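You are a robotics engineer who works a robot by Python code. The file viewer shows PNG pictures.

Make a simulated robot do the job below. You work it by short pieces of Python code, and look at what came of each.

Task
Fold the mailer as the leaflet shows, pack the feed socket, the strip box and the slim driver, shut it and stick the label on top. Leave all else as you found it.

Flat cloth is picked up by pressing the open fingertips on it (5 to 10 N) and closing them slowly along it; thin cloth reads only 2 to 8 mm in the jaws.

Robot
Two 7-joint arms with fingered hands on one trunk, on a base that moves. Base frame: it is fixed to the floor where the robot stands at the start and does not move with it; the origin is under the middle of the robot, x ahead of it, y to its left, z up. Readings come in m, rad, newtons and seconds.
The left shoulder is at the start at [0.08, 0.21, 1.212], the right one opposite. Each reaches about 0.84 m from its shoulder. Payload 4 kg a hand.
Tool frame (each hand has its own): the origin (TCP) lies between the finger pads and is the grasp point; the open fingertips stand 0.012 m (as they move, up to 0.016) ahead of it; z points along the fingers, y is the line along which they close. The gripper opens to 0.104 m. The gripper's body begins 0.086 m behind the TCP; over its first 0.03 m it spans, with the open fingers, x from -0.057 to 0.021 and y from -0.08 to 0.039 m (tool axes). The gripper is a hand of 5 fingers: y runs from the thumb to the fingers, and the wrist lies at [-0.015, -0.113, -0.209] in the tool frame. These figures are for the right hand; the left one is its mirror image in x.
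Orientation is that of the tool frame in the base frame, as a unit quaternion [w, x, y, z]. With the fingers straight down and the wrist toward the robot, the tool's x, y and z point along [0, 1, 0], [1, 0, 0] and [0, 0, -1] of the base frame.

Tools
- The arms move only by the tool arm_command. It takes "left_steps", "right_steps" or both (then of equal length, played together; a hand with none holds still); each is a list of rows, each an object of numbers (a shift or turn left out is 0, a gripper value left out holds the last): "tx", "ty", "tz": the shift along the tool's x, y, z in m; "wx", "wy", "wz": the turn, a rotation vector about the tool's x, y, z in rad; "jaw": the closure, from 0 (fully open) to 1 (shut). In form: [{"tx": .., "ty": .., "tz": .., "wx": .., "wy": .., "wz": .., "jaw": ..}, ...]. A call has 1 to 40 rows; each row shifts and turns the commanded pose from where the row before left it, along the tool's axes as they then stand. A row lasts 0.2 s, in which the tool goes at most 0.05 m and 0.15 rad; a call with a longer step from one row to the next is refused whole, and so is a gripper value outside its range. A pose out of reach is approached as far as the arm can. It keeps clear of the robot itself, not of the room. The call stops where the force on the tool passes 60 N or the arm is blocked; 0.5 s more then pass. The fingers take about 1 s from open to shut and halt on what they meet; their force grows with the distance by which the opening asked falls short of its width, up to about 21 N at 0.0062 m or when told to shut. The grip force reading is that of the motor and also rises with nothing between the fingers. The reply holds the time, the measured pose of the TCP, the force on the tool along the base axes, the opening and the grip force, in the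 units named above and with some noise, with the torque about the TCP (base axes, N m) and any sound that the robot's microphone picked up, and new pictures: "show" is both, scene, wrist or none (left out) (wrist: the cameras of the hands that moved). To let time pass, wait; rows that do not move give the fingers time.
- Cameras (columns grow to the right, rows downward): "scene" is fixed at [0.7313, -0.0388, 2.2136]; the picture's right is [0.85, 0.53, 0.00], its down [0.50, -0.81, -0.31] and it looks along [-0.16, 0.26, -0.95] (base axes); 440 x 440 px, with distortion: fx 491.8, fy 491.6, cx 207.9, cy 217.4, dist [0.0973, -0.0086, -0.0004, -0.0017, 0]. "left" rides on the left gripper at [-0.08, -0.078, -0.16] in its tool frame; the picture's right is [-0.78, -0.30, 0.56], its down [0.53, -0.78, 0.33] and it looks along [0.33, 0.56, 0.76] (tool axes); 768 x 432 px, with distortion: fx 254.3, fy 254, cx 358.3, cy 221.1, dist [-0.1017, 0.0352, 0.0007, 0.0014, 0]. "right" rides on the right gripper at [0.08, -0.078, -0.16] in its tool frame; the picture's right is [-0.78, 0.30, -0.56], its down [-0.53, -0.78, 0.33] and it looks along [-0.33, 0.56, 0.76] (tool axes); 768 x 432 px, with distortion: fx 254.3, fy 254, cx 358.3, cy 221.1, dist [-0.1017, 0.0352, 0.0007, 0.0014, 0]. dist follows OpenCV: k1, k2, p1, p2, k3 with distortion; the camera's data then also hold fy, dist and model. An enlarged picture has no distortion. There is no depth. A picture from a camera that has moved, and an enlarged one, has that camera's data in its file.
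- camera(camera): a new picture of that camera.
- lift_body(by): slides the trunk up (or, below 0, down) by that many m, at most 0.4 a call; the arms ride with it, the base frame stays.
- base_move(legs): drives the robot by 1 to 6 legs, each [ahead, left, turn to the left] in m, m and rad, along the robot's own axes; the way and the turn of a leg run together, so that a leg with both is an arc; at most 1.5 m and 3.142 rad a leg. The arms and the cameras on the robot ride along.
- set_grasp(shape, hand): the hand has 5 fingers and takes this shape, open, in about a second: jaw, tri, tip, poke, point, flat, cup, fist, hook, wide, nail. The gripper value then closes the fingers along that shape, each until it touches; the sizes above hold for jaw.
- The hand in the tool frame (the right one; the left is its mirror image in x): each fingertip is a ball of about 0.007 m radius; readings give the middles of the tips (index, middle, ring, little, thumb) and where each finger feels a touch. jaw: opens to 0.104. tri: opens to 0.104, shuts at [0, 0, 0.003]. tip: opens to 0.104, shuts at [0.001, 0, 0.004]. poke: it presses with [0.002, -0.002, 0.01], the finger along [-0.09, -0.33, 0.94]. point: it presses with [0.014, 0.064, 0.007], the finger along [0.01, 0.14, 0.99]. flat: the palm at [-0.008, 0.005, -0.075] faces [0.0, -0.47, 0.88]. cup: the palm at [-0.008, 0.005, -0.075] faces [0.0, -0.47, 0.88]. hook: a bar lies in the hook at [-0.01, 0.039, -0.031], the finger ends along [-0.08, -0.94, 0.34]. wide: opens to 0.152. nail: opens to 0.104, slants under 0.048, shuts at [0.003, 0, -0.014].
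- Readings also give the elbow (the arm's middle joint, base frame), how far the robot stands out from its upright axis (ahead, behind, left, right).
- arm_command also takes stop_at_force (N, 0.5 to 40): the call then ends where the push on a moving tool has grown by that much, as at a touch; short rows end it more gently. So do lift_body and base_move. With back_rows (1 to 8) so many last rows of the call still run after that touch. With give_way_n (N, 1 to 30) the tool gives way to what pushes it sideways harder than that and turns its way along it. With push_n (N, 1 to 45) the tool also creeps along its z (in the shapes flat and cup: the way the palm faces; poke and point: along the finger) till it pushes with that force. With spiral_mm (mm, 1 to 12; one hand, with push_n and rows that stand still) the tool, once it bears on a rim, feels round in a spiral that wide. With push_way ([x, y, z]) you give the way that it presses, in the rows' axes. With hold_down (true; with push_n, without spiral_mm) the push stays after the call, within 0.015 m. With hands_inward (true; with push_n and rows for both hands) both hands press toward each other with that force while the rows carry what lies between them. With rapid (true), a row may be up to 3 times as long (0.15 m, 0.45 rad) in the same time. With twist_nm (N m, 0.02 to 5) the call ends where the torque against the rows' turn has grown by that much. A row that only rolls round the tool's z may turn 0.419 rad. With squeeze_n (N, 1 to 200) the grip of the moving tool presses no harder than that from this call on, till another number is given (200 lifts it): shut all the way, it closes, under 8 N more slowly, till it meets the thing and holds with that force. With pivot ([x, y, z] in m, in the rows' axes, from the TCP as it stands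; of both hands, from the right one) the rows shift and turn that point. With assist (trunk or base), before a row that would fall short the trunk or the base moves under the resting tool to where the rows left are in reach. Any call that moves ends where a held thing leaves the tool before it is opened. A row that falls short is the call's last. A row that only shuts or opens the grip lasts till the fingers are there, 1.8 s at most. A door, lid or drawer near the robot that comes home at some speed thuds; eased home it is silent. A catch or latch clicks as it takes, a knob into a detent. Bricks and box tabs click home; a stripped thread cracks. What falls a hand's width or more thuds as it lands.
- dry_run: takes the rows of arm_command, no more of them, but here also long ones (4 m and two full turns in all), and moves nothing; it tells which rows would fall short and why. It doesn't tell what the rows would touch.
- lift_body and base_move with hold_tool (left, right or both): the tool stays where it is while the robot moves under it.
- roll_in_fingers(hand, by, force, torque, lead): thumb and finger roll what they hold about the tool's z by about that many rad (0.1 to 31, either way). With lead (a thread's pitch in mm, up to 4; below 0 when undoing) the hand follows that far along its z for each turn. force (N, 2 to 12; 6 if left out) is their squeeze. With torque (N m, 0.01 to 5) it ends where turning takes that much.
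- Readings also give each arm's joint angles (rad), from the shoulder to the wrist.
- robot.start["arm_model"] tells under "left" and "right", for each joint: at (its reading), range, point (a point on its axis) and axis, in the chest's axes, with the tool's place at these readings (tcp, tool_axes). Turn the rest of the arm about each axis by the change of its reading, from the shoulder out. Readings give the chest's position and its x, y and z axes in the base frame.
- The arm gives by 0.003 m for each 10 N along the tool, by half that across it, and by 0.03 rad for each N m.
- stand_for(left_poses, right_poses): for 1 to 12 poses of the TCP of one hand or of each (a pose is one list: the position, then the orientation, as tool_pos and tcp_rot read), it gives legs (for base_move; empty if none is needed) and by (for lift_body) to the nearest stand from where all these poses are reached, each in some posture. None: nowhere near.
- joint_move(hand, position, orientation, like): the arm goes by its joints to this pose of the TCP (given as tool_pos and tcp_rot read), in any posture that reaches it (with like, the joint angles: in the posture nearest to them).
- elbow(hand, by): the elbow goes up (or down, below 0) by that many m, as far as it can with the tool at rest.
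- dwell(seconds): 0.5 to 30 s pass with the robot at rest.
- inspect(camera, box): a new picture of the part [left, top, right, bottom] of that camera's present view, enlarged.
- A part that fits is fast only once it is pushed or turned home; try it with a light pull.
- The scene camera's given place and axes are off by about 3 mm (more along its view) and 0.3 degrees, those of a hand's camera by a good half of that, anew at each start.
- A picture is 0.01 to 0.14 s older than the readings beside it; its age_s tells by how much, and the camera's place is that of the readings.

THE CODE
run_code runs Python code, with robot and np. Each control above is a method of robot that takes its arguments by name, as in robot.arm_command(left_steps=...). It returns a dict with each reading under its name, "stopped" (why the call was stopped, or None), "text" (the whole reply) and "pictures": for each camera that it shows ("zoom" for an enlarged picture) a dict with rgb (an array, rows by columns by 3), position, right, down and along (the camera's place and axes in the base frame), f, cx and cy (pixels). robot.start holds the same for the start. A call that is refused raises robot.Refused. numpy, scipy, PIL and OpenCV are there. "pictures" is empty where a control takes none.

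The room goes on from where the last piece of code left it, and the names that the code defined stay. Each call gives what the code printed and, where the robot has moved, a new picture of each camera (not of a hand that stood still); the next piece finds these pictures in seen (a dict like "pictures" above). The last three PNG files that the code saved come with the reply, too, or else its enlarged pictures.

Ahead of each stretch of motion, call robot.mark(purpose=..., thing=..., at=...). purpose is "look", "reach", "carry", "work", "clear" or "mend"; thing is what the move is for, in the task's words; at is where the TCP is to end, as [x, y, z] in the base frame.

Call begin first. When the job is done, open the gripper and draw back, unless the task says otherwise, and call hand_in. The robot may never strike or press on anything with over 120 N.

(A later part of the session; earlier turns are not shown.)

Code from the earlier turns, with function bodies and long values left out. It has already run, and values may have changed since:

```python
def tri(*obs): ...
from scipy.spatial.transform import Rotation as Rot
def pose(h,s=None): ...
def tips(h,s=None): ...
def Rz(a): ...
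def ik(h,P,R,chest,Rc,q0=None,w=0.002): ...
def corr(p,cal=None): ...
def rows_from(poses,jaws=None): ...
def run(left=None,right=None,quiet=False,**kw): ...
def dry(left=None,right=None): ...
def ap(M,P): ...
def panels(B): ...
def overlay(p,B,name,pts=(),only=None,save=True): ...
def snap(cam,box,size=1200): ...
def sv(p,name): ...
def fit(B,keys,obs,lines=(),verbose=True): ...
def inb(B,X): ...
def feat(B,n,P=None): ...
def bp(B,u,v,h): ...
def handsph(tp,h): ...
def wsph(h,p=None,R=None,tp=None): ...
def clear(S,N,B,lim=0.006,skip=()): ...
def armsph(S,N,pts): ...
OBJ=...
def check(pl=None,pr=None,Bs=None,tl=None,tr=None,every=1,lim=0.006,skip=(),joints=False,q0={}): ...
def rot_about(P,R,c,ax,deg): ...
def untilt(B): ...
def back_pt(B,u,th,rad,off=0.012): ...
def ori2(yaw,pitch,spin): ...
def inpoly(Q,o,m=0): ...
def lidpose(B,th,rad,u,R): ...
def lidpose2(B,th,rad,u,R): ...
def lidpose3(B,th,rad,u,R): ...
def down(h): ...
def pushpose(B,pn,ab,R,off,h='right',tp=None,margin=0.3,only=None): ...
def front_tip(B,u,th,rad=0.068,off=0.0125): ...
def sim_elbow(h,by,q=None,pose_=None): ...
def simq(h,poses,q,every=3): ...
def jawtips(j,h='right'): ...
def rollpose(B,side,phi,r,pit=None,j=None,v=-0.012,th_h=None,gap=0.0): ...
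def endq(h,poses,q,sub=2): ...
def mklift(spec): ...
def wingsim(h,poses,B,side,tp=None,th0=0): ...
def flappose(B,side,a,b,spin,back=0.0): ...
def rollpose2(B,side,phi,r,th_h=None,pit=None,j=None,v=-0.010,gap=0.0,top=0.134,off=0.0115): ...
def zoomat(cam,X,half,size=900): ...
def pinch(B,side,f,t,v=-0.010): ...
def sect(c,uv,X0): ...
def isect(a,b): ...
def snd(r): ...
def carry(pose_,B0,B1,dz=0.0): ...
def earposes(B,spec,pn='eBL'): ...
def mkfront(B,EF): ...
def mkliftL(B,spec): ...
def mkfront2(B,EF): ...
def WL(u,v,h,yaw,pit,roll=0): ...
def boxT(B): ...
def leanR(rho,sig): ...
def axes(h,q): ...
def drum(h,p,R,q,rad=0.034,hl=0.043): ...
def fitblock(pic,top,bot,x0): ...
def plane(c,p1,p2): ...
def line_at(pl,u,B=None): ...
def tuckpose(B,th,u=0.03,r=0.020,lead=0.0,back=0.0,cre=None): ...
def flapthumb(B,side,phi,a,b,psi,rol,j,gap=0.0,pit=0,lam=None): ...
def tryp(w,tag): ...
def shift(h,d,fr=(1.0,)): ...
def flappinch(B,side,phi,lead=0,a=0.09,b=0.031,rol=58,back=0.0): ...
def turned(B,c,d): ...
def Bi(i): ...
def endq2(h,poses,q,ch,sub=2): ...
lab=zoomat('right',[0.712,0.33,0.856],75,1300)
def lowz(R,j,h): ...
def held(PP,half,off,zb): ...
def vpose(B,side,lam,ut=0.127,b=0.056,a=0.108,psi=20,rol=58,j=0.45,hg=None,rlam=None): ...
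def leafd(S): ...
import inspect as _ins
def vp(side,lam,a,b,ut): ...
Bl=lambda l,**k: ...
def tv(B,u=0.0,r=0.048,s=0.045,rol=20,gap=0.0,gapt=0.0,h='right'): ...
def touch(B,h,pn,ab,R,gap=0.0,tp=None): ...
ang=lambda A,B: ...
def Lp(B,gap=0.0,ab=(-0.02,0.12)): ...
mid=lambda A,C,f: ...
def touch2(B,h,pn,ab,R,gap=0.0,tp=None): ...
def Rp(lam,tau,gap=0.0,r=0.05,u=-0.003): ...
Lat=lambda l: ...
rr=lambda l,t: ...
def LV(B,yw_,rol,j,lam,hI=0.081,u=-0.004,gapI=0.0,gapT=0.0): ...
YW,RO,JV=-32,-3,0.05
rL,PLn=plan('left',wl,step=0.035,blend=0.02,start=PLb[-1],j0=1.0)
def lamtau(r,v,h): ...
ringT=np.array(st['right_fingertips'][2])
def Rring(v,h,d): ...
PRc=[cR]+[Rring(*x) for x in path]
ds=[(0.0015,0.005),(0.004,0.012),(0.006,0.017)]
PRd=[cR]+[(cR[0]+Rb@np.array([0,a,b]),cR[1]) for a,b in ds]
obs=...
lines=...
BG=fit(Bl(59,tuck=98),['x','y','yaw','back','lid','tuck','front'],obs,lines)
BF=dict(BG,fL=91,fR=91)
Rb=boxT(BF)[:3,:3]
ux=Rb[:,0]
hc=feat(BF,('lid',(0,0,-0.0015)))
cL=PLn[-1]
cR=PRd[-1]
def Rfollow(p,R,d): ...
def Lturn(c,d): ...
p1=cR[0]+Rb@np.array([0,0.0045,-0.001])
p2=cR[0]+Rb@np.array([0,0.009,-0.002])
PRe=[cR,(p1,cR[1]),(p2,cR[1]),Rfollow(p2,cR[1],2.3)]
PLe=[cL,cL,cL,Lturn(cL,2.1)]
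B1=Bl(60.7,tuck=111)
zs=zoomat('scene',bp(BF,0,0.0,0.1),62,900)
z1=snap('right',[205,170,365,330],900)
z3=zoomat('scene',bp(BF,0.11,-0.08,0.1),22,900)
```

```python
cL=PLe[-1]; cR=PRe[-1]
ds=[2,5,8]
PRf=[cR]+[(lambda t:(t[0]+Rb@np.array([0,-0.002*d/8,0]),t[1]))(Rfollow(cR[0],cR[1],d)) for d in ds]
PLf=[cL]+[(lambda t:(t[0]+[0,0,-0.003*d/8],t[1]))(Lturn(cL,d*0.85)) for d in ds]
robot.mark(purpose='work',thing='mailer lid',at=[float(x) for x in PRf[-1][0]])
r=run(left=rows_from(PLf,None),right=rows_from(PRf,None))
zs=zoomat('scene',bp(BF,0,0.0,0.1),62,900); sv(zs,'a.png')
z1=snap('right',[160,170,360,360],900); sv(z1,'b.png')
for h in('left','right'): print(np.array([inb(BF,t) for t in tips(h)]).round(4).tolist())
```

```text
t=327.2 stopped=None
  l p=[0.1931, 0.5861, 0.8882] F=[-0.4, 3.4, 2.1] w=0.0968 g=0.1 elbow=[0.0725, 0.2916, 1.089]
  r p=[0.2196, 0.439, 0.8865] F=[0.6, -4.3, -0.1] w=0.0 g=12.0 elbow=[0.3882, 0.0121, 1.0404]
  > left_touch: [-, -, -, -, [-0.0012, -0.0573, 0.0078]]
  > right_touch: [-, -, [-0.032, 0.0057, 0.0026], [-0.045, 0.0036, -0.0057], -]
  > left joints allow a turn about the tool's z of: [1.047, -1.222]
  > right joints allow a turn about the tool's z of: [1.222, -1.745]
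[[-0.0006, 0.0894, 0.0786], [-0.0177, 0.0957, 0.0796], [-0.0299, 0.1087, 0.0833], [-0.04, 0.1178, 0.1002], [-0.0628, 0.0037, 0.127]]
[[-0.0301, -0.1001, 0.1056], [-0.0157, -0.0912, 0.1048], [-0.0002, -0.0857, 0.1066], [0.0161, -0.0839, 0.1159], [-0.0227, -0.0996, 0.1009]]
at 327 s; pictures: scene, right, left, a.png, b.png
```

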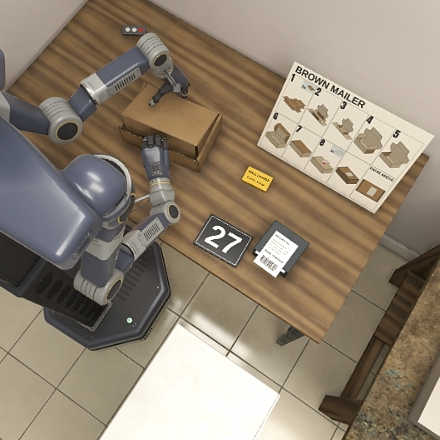

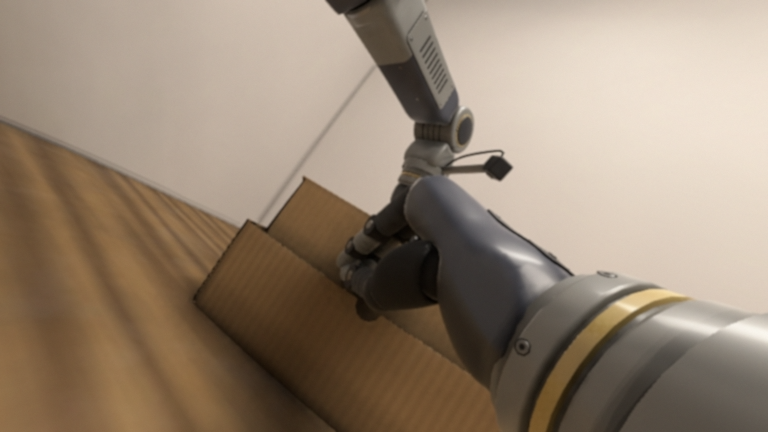

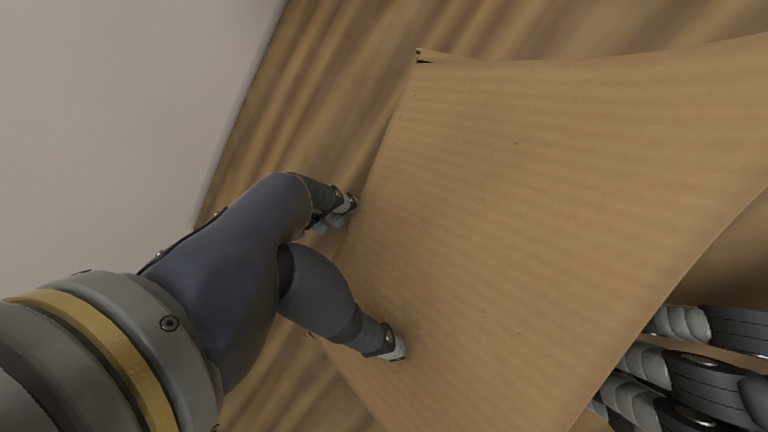

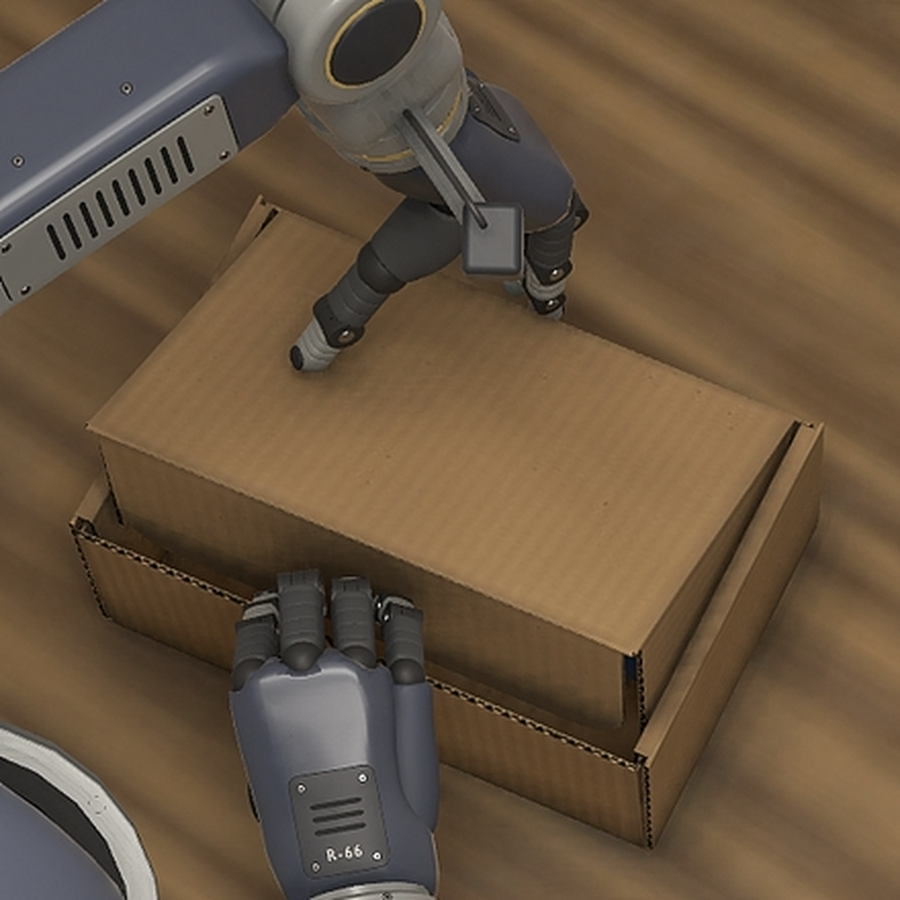

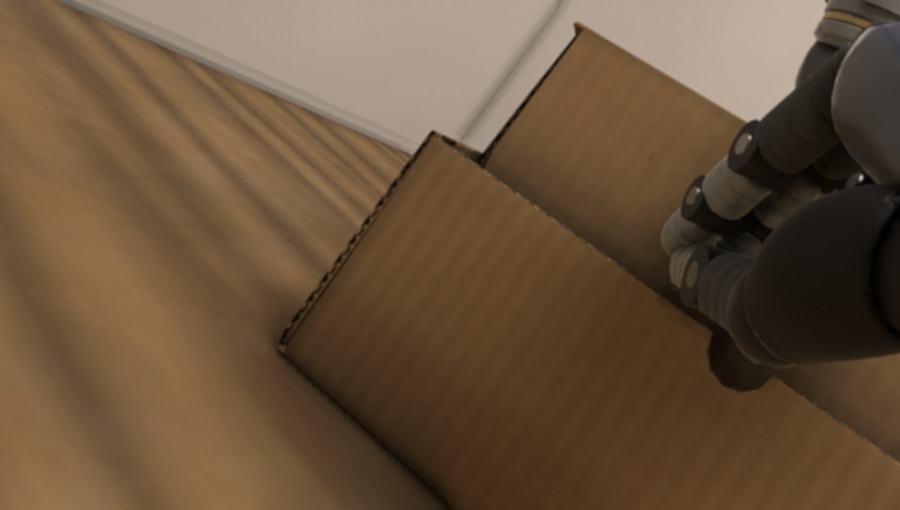

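```python
obs=[(zs,'lidL.m',87,427),(zs,'lidR.m',638,654),(zs,'hingeR.m',797,424),(zs,'frontR.m',641,762),(zs,'frontL.m',73,524),(zs,'baseFR.o',650,847),(zs,'baseFL.o',107,616),
     (z1,'lidL.m',577,25),(z1,'frontL.m',433,133),(z1,'baseFL.o',280,350)]
BG=fit(Bl(68,tuck=111),['x','y','yaw','back','lid','front'],obs); lam0=BG['lid']+BG['back']-90; print(lam0)
BF=dict(BG); Rb=boxT(BF)[:3,:3]; ux=Rb[:,0]; hc=feat(BF,('lid',(0,0,-0.0015)))
cL=PLf[-1]; cR=PRf[-1]; thT=jawtips(JV,'left')[4]; T0=cL[0]+cL[1]@thT
print('thumb',inb(BF,T0),inb(BF,tips('left')[4]))
def Lclose(d):
    X=rot_about(T0,cL[1],hc,ux,d)[0]+Rb@np.array([0,0.004*min(d/20,1),0]); R=Rz(6*min(d/20,1))@Rot.from_rotvec(ux*np.radians(d*0.85)).as_matrix()@cL[1]
    return X-R@thT,R
ds=[0.5,2.5,6,10,14,17]
PLg=[cL]+[Lclose(d) for d in ds]
PRg=[cR]+[(cR[0]+Rb@np.array(x),cR[1]) for x in([0,-0.008,0.001],[0,-0.02,0.004],[0.004,-0.032,0.01],[0.012,-0.04,0.018],[0.02,-0.044,0.026],[0.024,-0.045,0.03])]
S_=[0]+ds
qb=check(pl=PLg,pr=PRg,Bs=lambda i:Bl(lam0+S_[i],tuck=105),lim=0.008,joints=True,skip=('fL','fR','eBL','eBR'),every=2)
t=dry(left=rows_from(PLg,None),right=rows_from(PRg,None))
if 'every row' in t:
    robot.mark(purpose='work',thing='mailer lid',at=[float(x) for x in PLg[-1][0]])
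    r=run(left=rows_from(PLg,None),right=rows_from(PRg,None))
    zs=zoomat('scene',bp(BF,0,0.0,0.1),62,900); sv(zs,'a.png')
    for h in('left','right'): print(np.array([inb(BF,t) for t in tips(h)]).round(4).tolist())
```

```text
{'x': 0.2322, 'y': 0.5404, 'yaw': 6.9196, 'back': 95.998, 'lid': 62.1978, 'front': 89.419} res mm [ 1.4 -0.8 -1.3  0.5 -0.6 -1.4  0.   0.8  3.4  0.3 -0.6 -0.6  4.7  0.4 -1.9 -1.9  0.4  0.4 -0.5  0.4]
68.19578699104855
thumb [-0.0624  0.0047  0.1259] [-0.063   0.0059  0.127 ]
0 thumbtip-mid 80  | L: back/idx(out)7 back/idxtip(out)-1 back/midtip(out)6 lid/idx(out)8 lid/idxtip(out)5 lid/thumbtip(out)-2  [-0.61  0.78  0.3   0.88 -0.22 -1.4  -0.1 ] | R: front/thumbtip(out)8 lid/mid(in)5 lid/ring(in)-1 lid/lit(in)2 tuck/idx(out)4 tuck/idxtip(out)4 tuck/mid(out)-9 tuck/midtip(out)-9 tuck/ring(out)-9 tuck/ringtip(in)-8 tuck/lit(in)-9 tuck/littip(in)-9 tuck/thumbtip(out)4  [-0.09 -0.35  0.09  1.33  2.28 -1.03 -2.46]
2 thumbtip-mid 97  | L: back/idx(out)8 back/idxtip(out)0 back/midtip(out)7 lid/idxtip(out)7 lid/thumbtip(out)-2  [-0.62  0.75  0.29  0.92 -0.23 -1.39 -0.07] | R: tuck/ring(out)6 tuck/ringtip(out)6  [-0.09 -0.42  0.09  1.37  2.29 -1.04 -2.47]
4 cam-lit 111  | L: back/idxtip(out)5 lid/thumbtip(out)-1  [-0.66  0.66  0.27  1.03 -0.28 -1.32  0.  ] | R:   [-0.1  -0.49  0.14  1.46  2.28 -1.07 -2.43]
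6 cam-ring 85  | L: lid/thumbtip(out)-1  [-0.69  0.59  0.25  1.09 -0.35 -1.25  0.09] | R:   [-0.11 -0.52  0.19  1.51  2.26 -1.08 -2.39]
every row is in reach
t=328.9 stopped=None
  l p=[0.1886, 0.5861, 0.8758] F=[0.0, -1.3, 1.8] w=0.0943 g=0.1 elbow=[0.0586, 0.2482, 1.0552]
  r p=[0.2479, 0.3985, 0.9179] F=[-0.7, -0.8, 0.0] w=0.0 g=12.0 elbow=[0.39, -0.0303, 1.0634]
  > left_touch: [-, -, -, -, [-0.002, -0.0562, 0.0081]]
  > left joints allow a turn about the tool's z of: [1.396, -1.222]
  > right joints allow a turn about the tool's z of: [1.396, -4.363]
[[-0.0118, 0.0934, 0.0766], [-0.0249, 0.1038, 0.0796], [-0.0378, 0.1146, 0.0864], [-0.048, 0.1186, 0.1051], [-0.0614, -0.0001, 0.1037]]
[[-0.0093, -0.1422, 0.137], [0.0053, -0.1335, 0.1362], [0.0199, -0.1266, 0.1392], [0.0371, -0.1252, 0.1478], [-0.0019, -0.1419, 0.1323]]
at 329 s; pictures: scene, right, left, a.png
```

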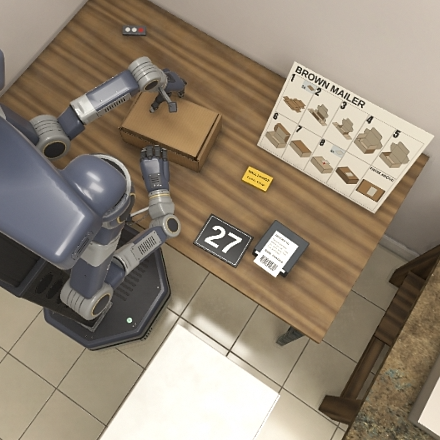

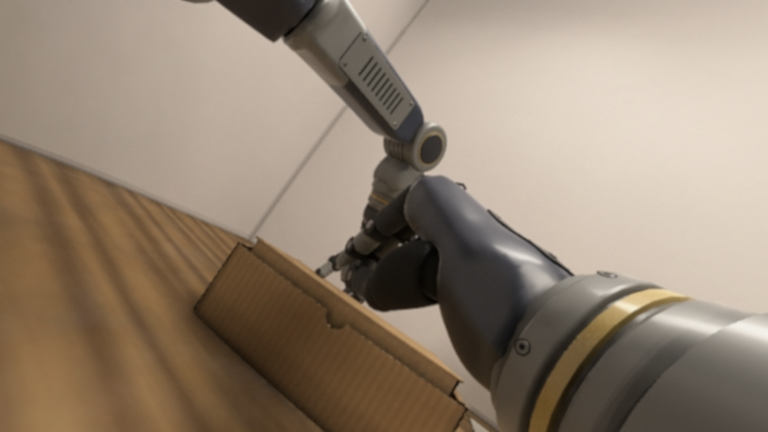

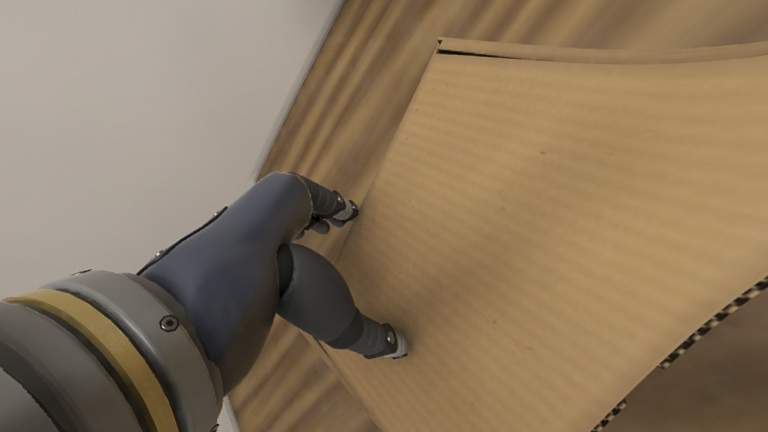

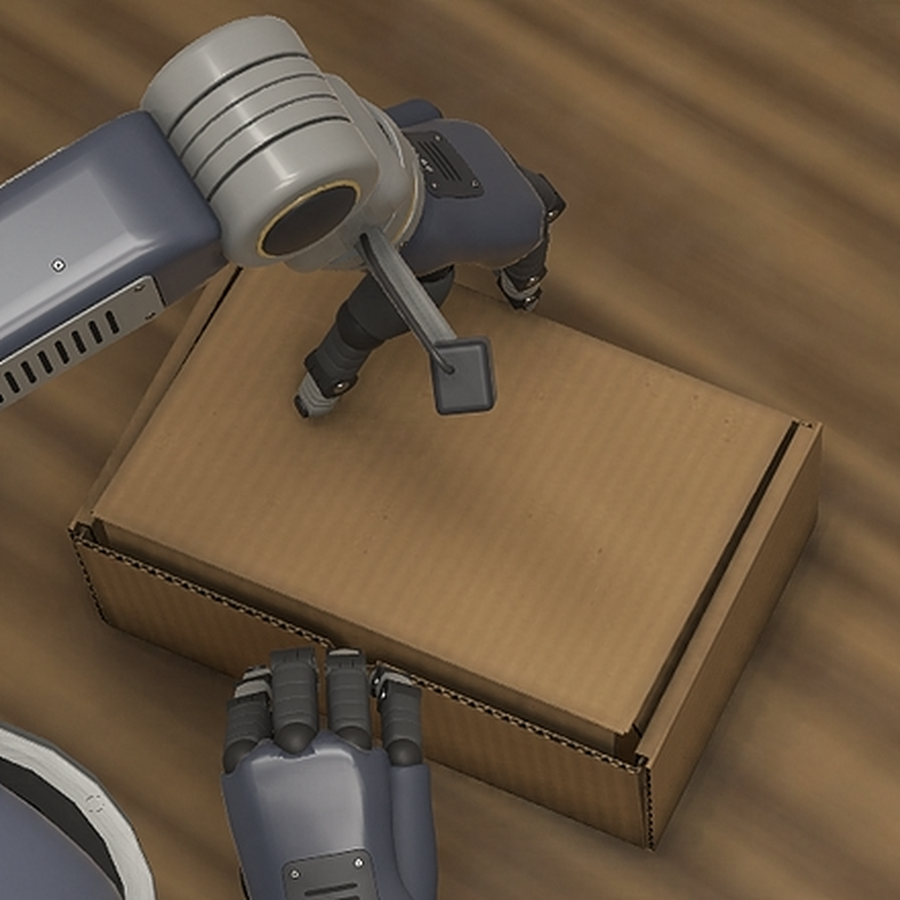

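```python
robot.mark(purpose='work',thing='mailer lid',at=[float(x) for x in pose('left')[0]+[0,0,-0.009]])
r=run(left=shift('left',[0,0.001,-0.0105],(0.4,0.35,0.25))+[{},{}],stop_at_force=8)
zs=zoomat('scene',bp(BF,0,0.0,0.1),62,900); sv(zs,'a.png')
z1=snap('right',[180,200,500,432],1000); sv(z1,'b.png')
print(np.array([inb(BF,t) for t in tips('left')]).round(4).tolist())
```

```text
t=330.2 stopped=None
  l p=[0.1878, 0.5863, 0.8645] F=[0.5, -1.3, 3.3] w=0.0939 g=0.1 elbow=[0.059, 0.2449, 1.0521]
  r p=[0.2478, 0.3984, 0.9178] F=[0.4, 0.7, 0.0] w=0.0 g=11.8 elbow=[0.3888, -0.029, 1.0632]
  > left_mean force: [0.28, -1.32, 3.83]
  > left_touch: [-, -, -, -, [-0.0008, -0.0552, 0.0081]]
  > right_mean force: [-0.07, 0.1, -0.19]
  > left joints allow a turn about the tool's z of: [1.396, -1.222]
[[-0.01, 0.0981, 0.066], [-0.0258, 0.1041, 0.0682], [-0.0387, 0.1149, 0.075], [-0.0489, 0.1189, 0.0937], [-0.063, -0.0001, 0.0922]]
at 330 s; pictures: scene, left, a.png, b.png
```

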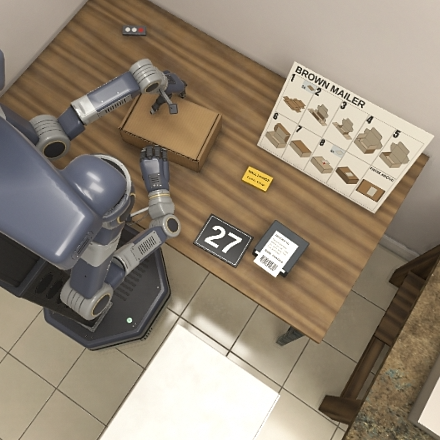

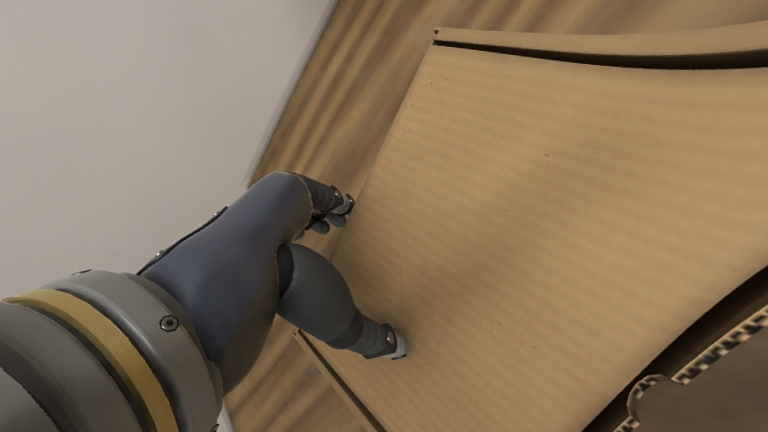

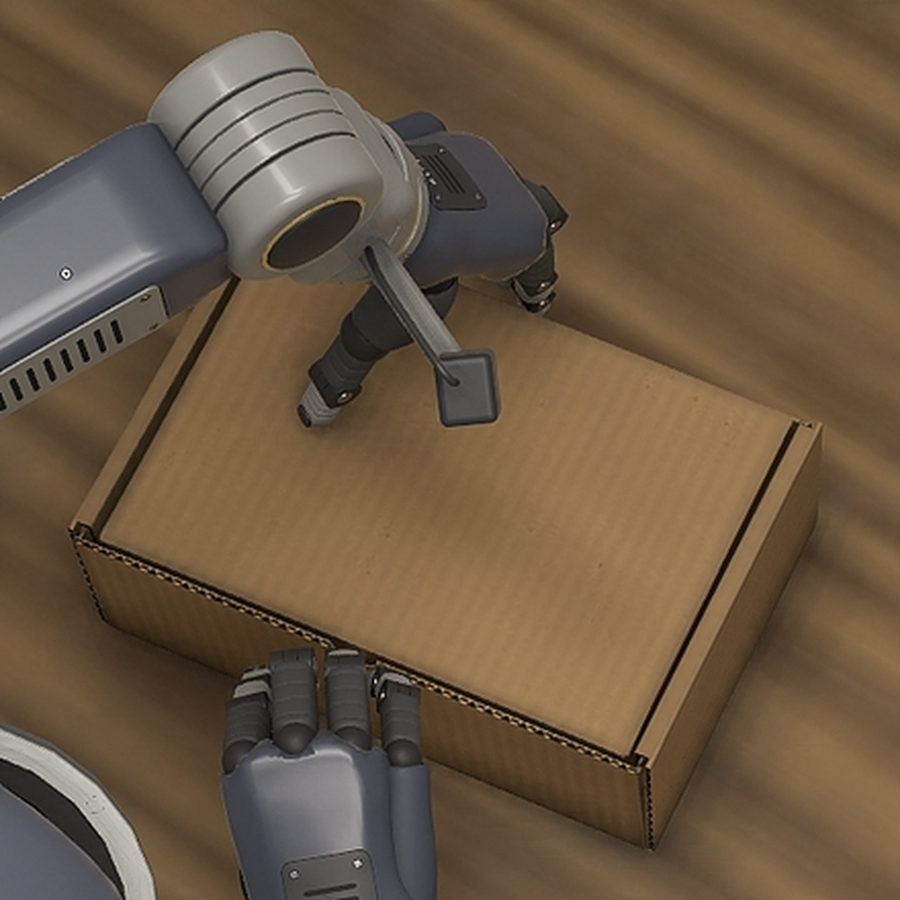

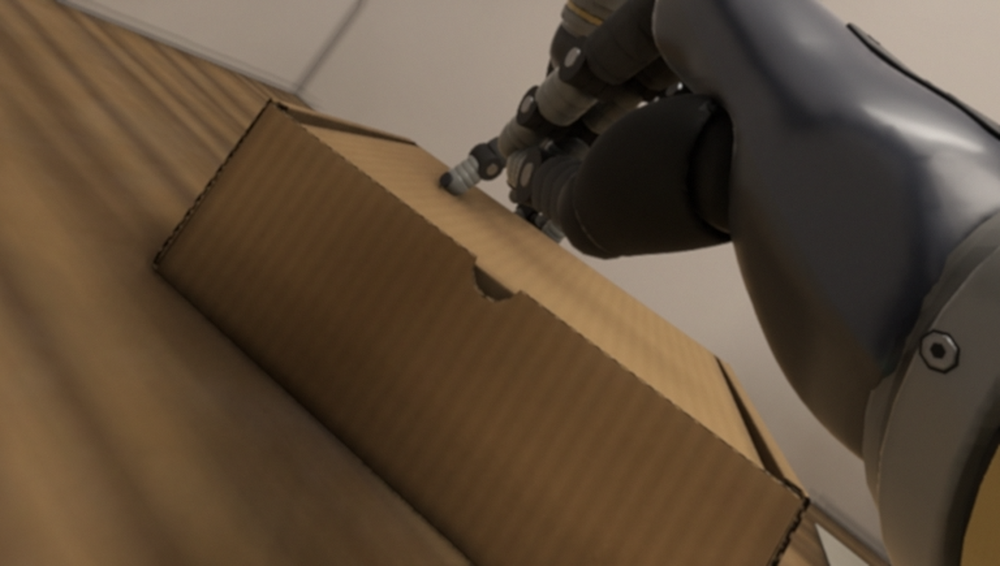

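```python
robot.mark(purpose='clear',thing='mailer lid',at=[float(x) for x in pose('left')[0]+[0,0,0.026]])
r=run(left=shift('left',[0,0.003,0.026],(0.15,0.25,0.35,0.25)))
zs=zoomat('scene',bp(BF,0,0.0,0.1),62,900); sv(zs,'a.png')
z1=snap('right',[180,200,500,432],1000); sv(z1,'b.png')
print(np.array([inb(BF,t) for t in tips('left')]).round(4).tolist())
```

```text
t=331.6 stopped=None
  l p=[0.188, 0.5911, 0.8898] F=[-0.4, 0.3, 0.3] w=0.0977 g=0.1 elbow=[0.0602, 0.2507, 1.0577]
  r p=[0.2482, 0.3982, 0.9183] F=[-0.1, 0.9, 0.1] w=0.0 g=12.3 elbow=[0.3886, -0.0295, 1.0636]
  > left joints allow a turn about the tool's z of: [1.396, -1.222]
[[-0.0092, 0.1025, 0.0915], [-0.025, 0.1089, 0.0939], [-0.0378, 0.1197, 0.1008], [-0.0481, 0.1236, 0.1195], [-0.0623, 0.0046, 0.1171]]
at 332 s; pictures: scene, left, a.png, b.png
```

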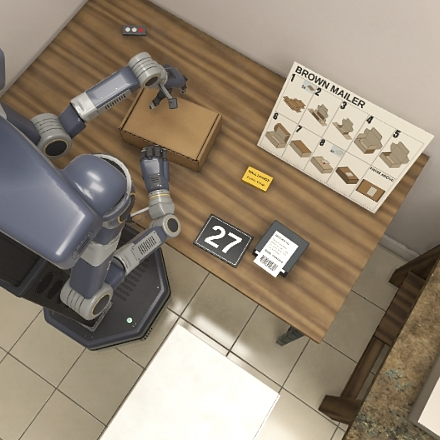

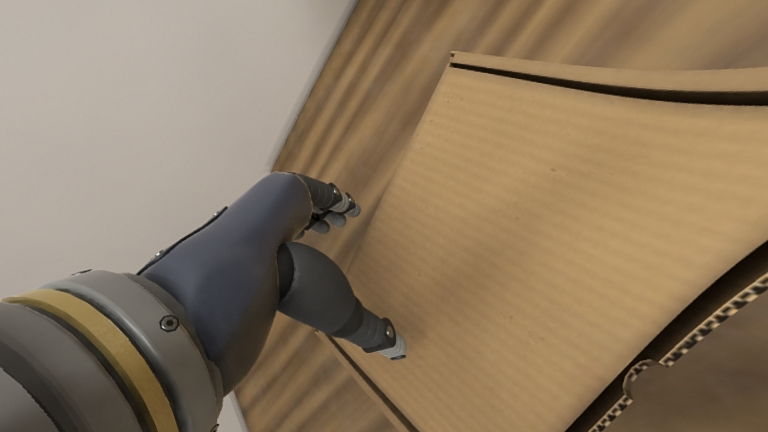

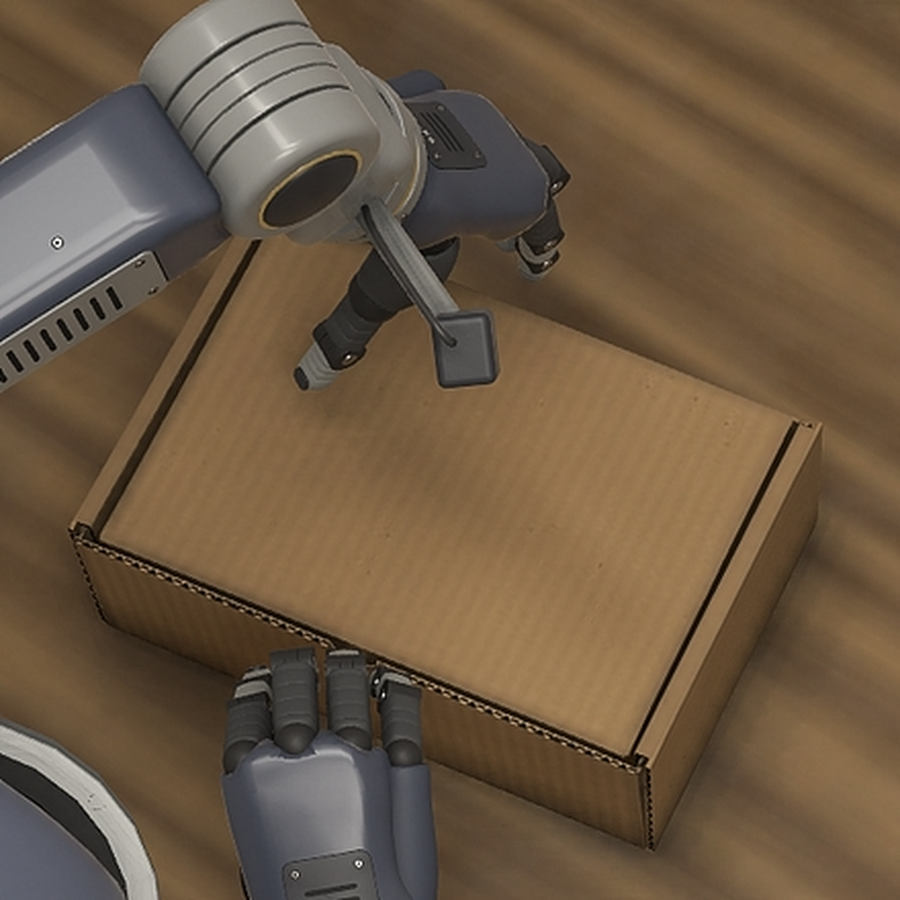

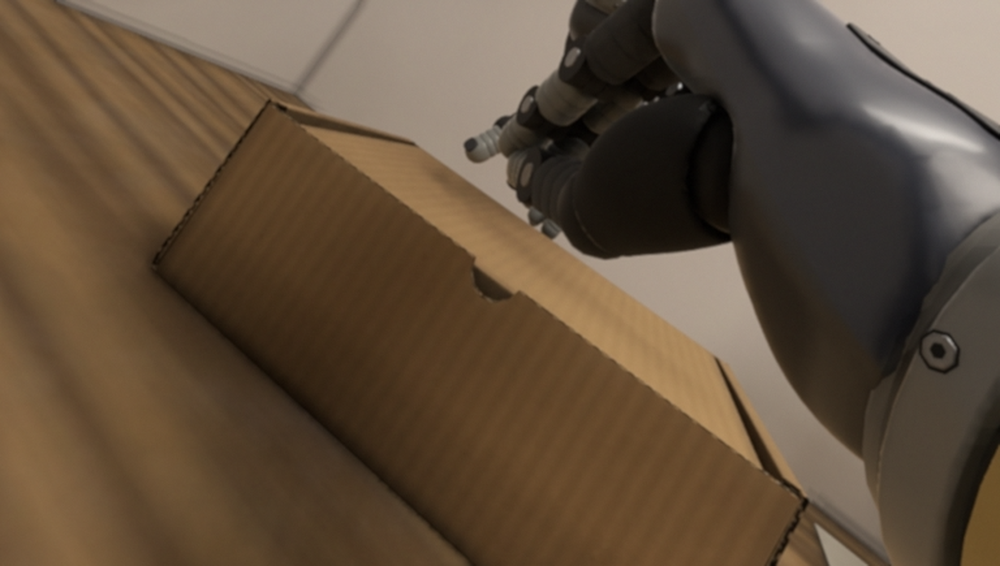

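```python
zl=snap('left',[420,20,768,216],1000)
obs=[(zs,'lidL.o',101,540),(zs,'lidR.o',632,757),(zs,'hingeR.m',797,424),(zs,'frontR.m',643,764),(zs,'frontL.m',73,532),(zs,'baseFR.o',651,849),(zs,'baseFL.o',105,620),
     (z1,'frontL.m',271,102),(z1,'baseFL.o',154,267),(z1,'frontR.m',806,500),(z1,'hingeL.m',413,144),(z1,'hingeR.m',718,360)]
BG=fit(Bl(93,tuck=90),['x','y','yaw','back','lid','front'],obs); print(BG['lid']+BG['back']-90)
for n in('lidL','lidR','hingeL','hingeR'): print(n,inb(BG,feat(BG,n+'.o')))
zd=zoomat('scene',[0.71,0.35,0.85],40,900); sv(zd,'a.png')
zq=zoomat('scene',[0.76,0.67,0.84],45,900); sv(zq,'b.png')
sv(lab,'c.png')
print(OBJ)
```

```text
{'x': 0.2328, 'y': 0.5388, 'yaw': 7.4716, 'back': 96.7601, 'lid': 85.607, 'front': 88.9482} res mm [ 0.4 -0.4 -2.1  0.4 -1.9  0.3 -0.1  1.5  2.8  0.3 -0.1 -0.6  5.4  1.5  0.3  0.3 -0.1  1.4 -2.2 -0.3  4.3  0.4 -2.  -3.2]
92.3670269627948
lidL [-0.122  -0.0888  0.0825]
lidR [ 0.122  -0.0888  0.0825]
hingeL [-0.122   0.078   0.0894]
hingeR [0.122  0.078  0.0894]
{'plate': ((0.557, 0.317), (0.076, 0.054), 0, 0.79), 'disp': (array([0.7149, 0.3758]), array([0.0586, 0.0544]), np.float64(-5.394469354605852), 0.857), 'fix': ((0.541, 0.543), (0.04, 0.026), 5, 0.8), 'block': ((0.74, -0.9), (0.155, 0.93), -2, 0.946), 'remote': ((-0.09, 0.8), (0.04, 0.018), 30, 0.79)}
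at 332 s; pictures: a.png, b.png, c.png
```

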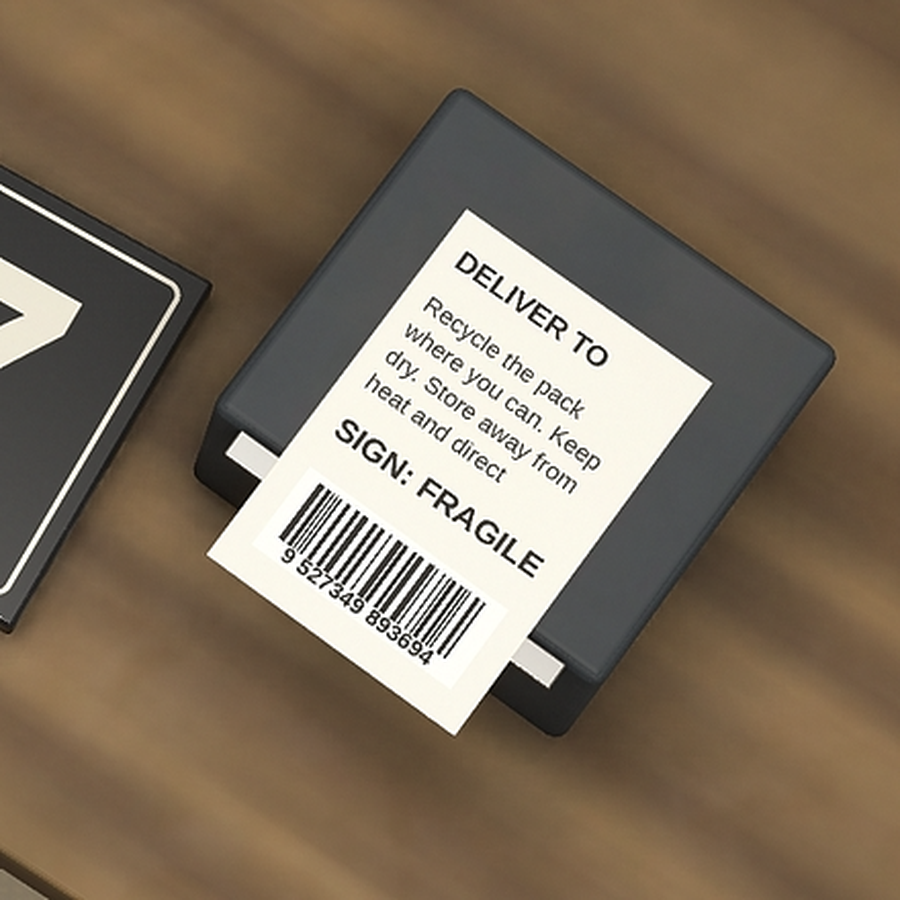

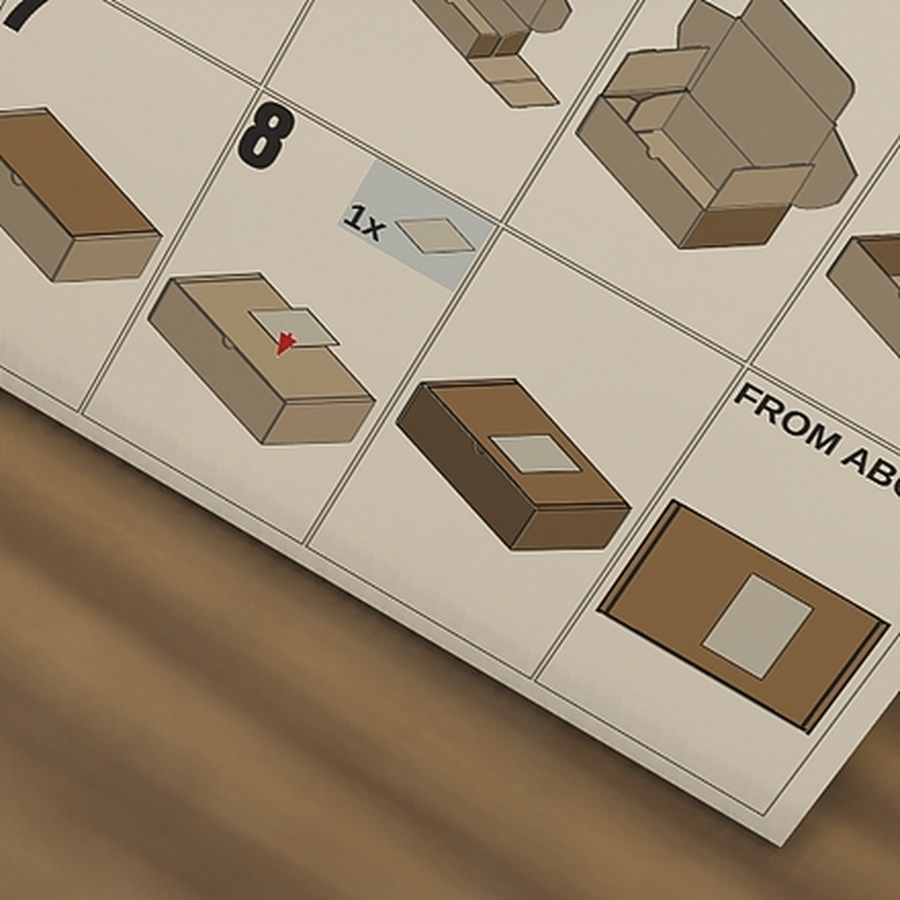

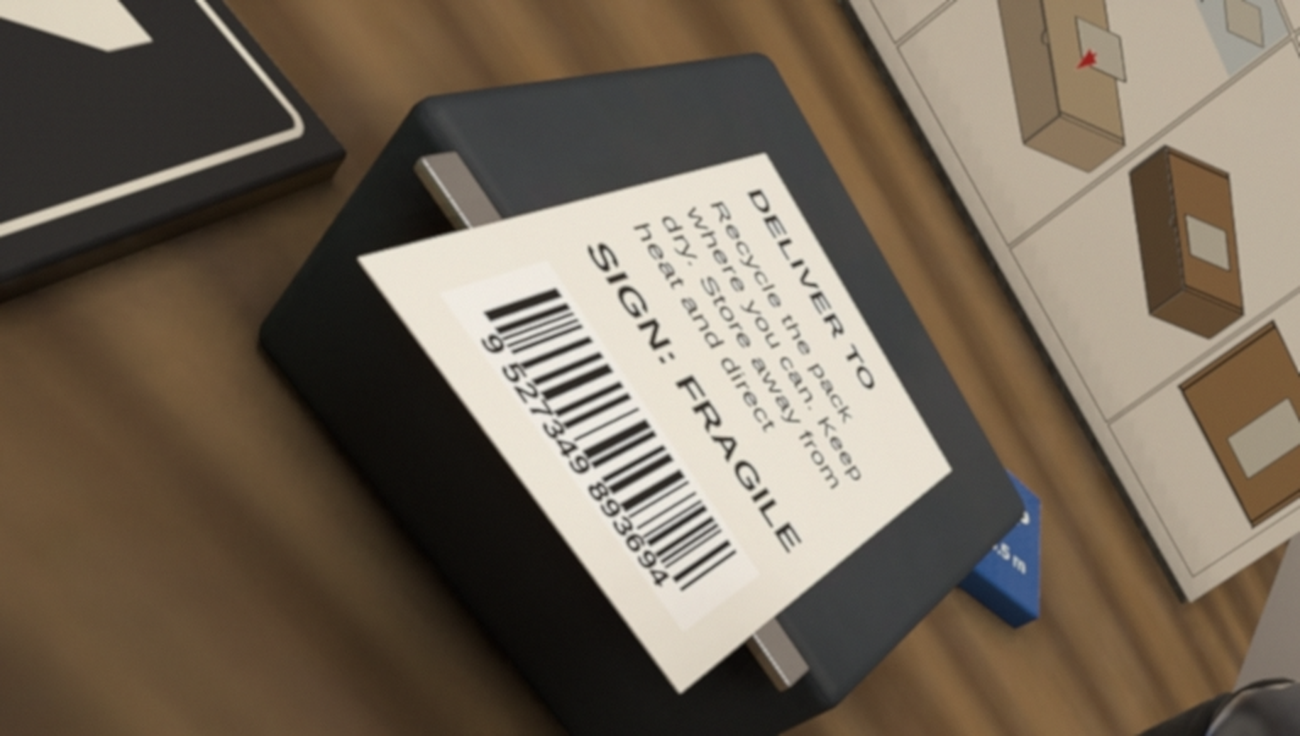

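```python
BF=dict(BG,fL=91,fR=91,tuck=88)
c1=corr(lab);c2=corr(zd)
pts={'NL':((358,258),(207,553)),'NR':((681,693),(455,735)),'FR':((952,469),(712,383)),'FL':((767,153),(468,209)),
     'barNL':((420,160),(227,452)),'barFL':((457,151),(241,431)),'barNR':((787,686),(548,688)),'barFR':((808,667),(565,667)),
     'barLedge':((470,227),(268,474)),}
LP={}
for k,(a,b) in pts.items():
    X,e=tri((c1,*a),(c2,*b)); LP[k]=X; print(k,X.round(4),np.round(e,4))
for k,(a,b) in {'bodyFLtop':((765,57),(459,91)),'bodyNRtop':((830,700),(597,682)),'bodyFRtop':((1022,511),(833,355)),'bodyNLbot':((260,335),(196,472))}.items():
    X,e=tri((c1,*a),(c2,*b)); print(k,X.round(4),np.round(e,4))
print(np.linalg.norm(LP['NL']-LP['NR']),np.linalg.norm(LP['NL']-LP['FL']),np.linalg.norm(LP['FL']-LP['FR']),np.linalg.norm(LP['NR']-LP['FR']))
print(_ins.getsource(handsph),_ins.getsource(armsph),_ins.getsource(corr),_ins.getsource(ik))
```

```text
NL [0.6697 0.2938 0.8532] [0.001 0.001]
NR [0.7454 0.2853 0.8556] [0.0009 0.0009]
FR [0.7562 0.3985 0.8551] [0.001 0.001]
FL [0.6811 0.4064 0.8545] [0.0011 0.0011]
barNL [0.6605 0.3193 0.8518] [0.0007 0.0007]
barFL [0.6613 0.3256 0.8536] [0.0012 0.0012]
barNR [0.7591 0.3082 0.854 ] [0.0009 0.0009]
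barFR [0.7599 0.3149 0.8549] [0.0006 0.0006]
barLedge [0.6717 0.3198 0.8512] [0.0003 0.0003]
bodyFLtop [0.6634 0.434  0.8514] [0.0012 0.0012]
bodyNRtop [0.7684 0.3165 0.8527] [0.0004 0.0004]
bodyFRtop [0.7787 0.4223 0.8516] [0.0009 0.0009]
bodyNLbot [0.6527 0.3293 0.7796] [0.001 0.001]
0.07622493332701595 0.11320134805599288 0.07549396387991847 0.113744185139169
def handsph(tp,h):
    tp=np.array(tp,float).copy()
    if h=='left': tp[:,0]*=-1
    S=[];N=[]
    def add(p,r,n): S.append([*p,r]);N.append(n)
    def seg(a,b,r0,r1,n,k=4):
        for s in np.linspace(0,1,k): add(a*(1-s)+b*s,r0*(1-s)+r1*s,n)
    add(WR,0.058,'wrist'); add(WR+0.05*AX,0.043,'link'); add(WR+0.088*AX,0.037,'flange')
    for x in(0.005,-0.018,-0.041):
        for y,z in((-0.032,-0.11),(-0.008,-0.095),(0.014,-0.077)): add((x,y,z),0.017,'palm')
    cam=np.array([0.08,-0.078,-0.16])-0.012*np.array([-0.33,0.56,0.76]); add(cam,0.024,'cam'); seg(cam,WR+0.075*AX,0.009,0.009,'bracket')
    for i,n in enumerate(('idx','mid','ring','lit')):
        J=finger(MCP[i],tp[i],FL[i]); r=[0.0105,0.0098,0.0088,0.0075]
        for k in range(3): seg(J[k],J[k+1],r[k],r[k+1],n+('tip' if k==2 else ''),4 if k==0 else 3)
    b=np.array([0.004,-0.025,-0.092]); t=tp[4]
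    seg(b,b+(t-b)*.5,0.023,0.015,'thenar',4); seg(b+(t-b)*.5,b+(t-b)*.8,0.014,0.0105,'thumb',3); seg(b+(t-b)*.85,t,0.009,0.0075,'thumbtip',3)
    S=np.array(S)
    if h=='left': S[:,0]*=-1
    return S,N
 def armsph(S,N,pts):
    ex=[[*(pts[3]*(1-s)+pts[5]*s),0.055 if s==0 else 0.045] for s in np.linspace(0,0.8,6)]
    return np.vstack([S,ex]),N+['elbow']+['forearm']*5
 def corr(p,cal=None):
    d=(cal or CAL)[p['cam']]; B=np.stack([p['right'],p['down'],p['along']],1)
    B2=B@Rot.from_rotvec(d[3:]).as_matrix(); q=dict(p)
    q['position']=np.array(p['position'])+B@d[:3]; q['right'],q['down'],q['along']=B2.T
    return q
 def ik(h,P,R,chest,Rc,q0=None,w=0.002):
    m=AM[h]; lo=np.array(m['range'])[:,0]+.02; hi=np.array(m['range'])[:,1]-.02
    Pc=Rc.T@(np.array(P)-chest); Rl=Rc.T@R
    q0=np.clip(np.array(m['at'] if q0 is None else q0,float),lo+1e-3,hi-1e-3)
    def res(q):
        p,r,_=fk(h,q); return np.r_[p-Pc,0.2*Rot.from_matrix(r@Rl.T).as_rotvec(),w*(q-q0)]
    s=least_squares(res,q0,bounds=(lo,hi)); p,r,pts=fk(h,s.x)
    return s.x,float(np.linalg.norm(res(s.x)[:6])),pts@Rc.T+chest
at 332 s; pictures: none, as the robot has not moved
```

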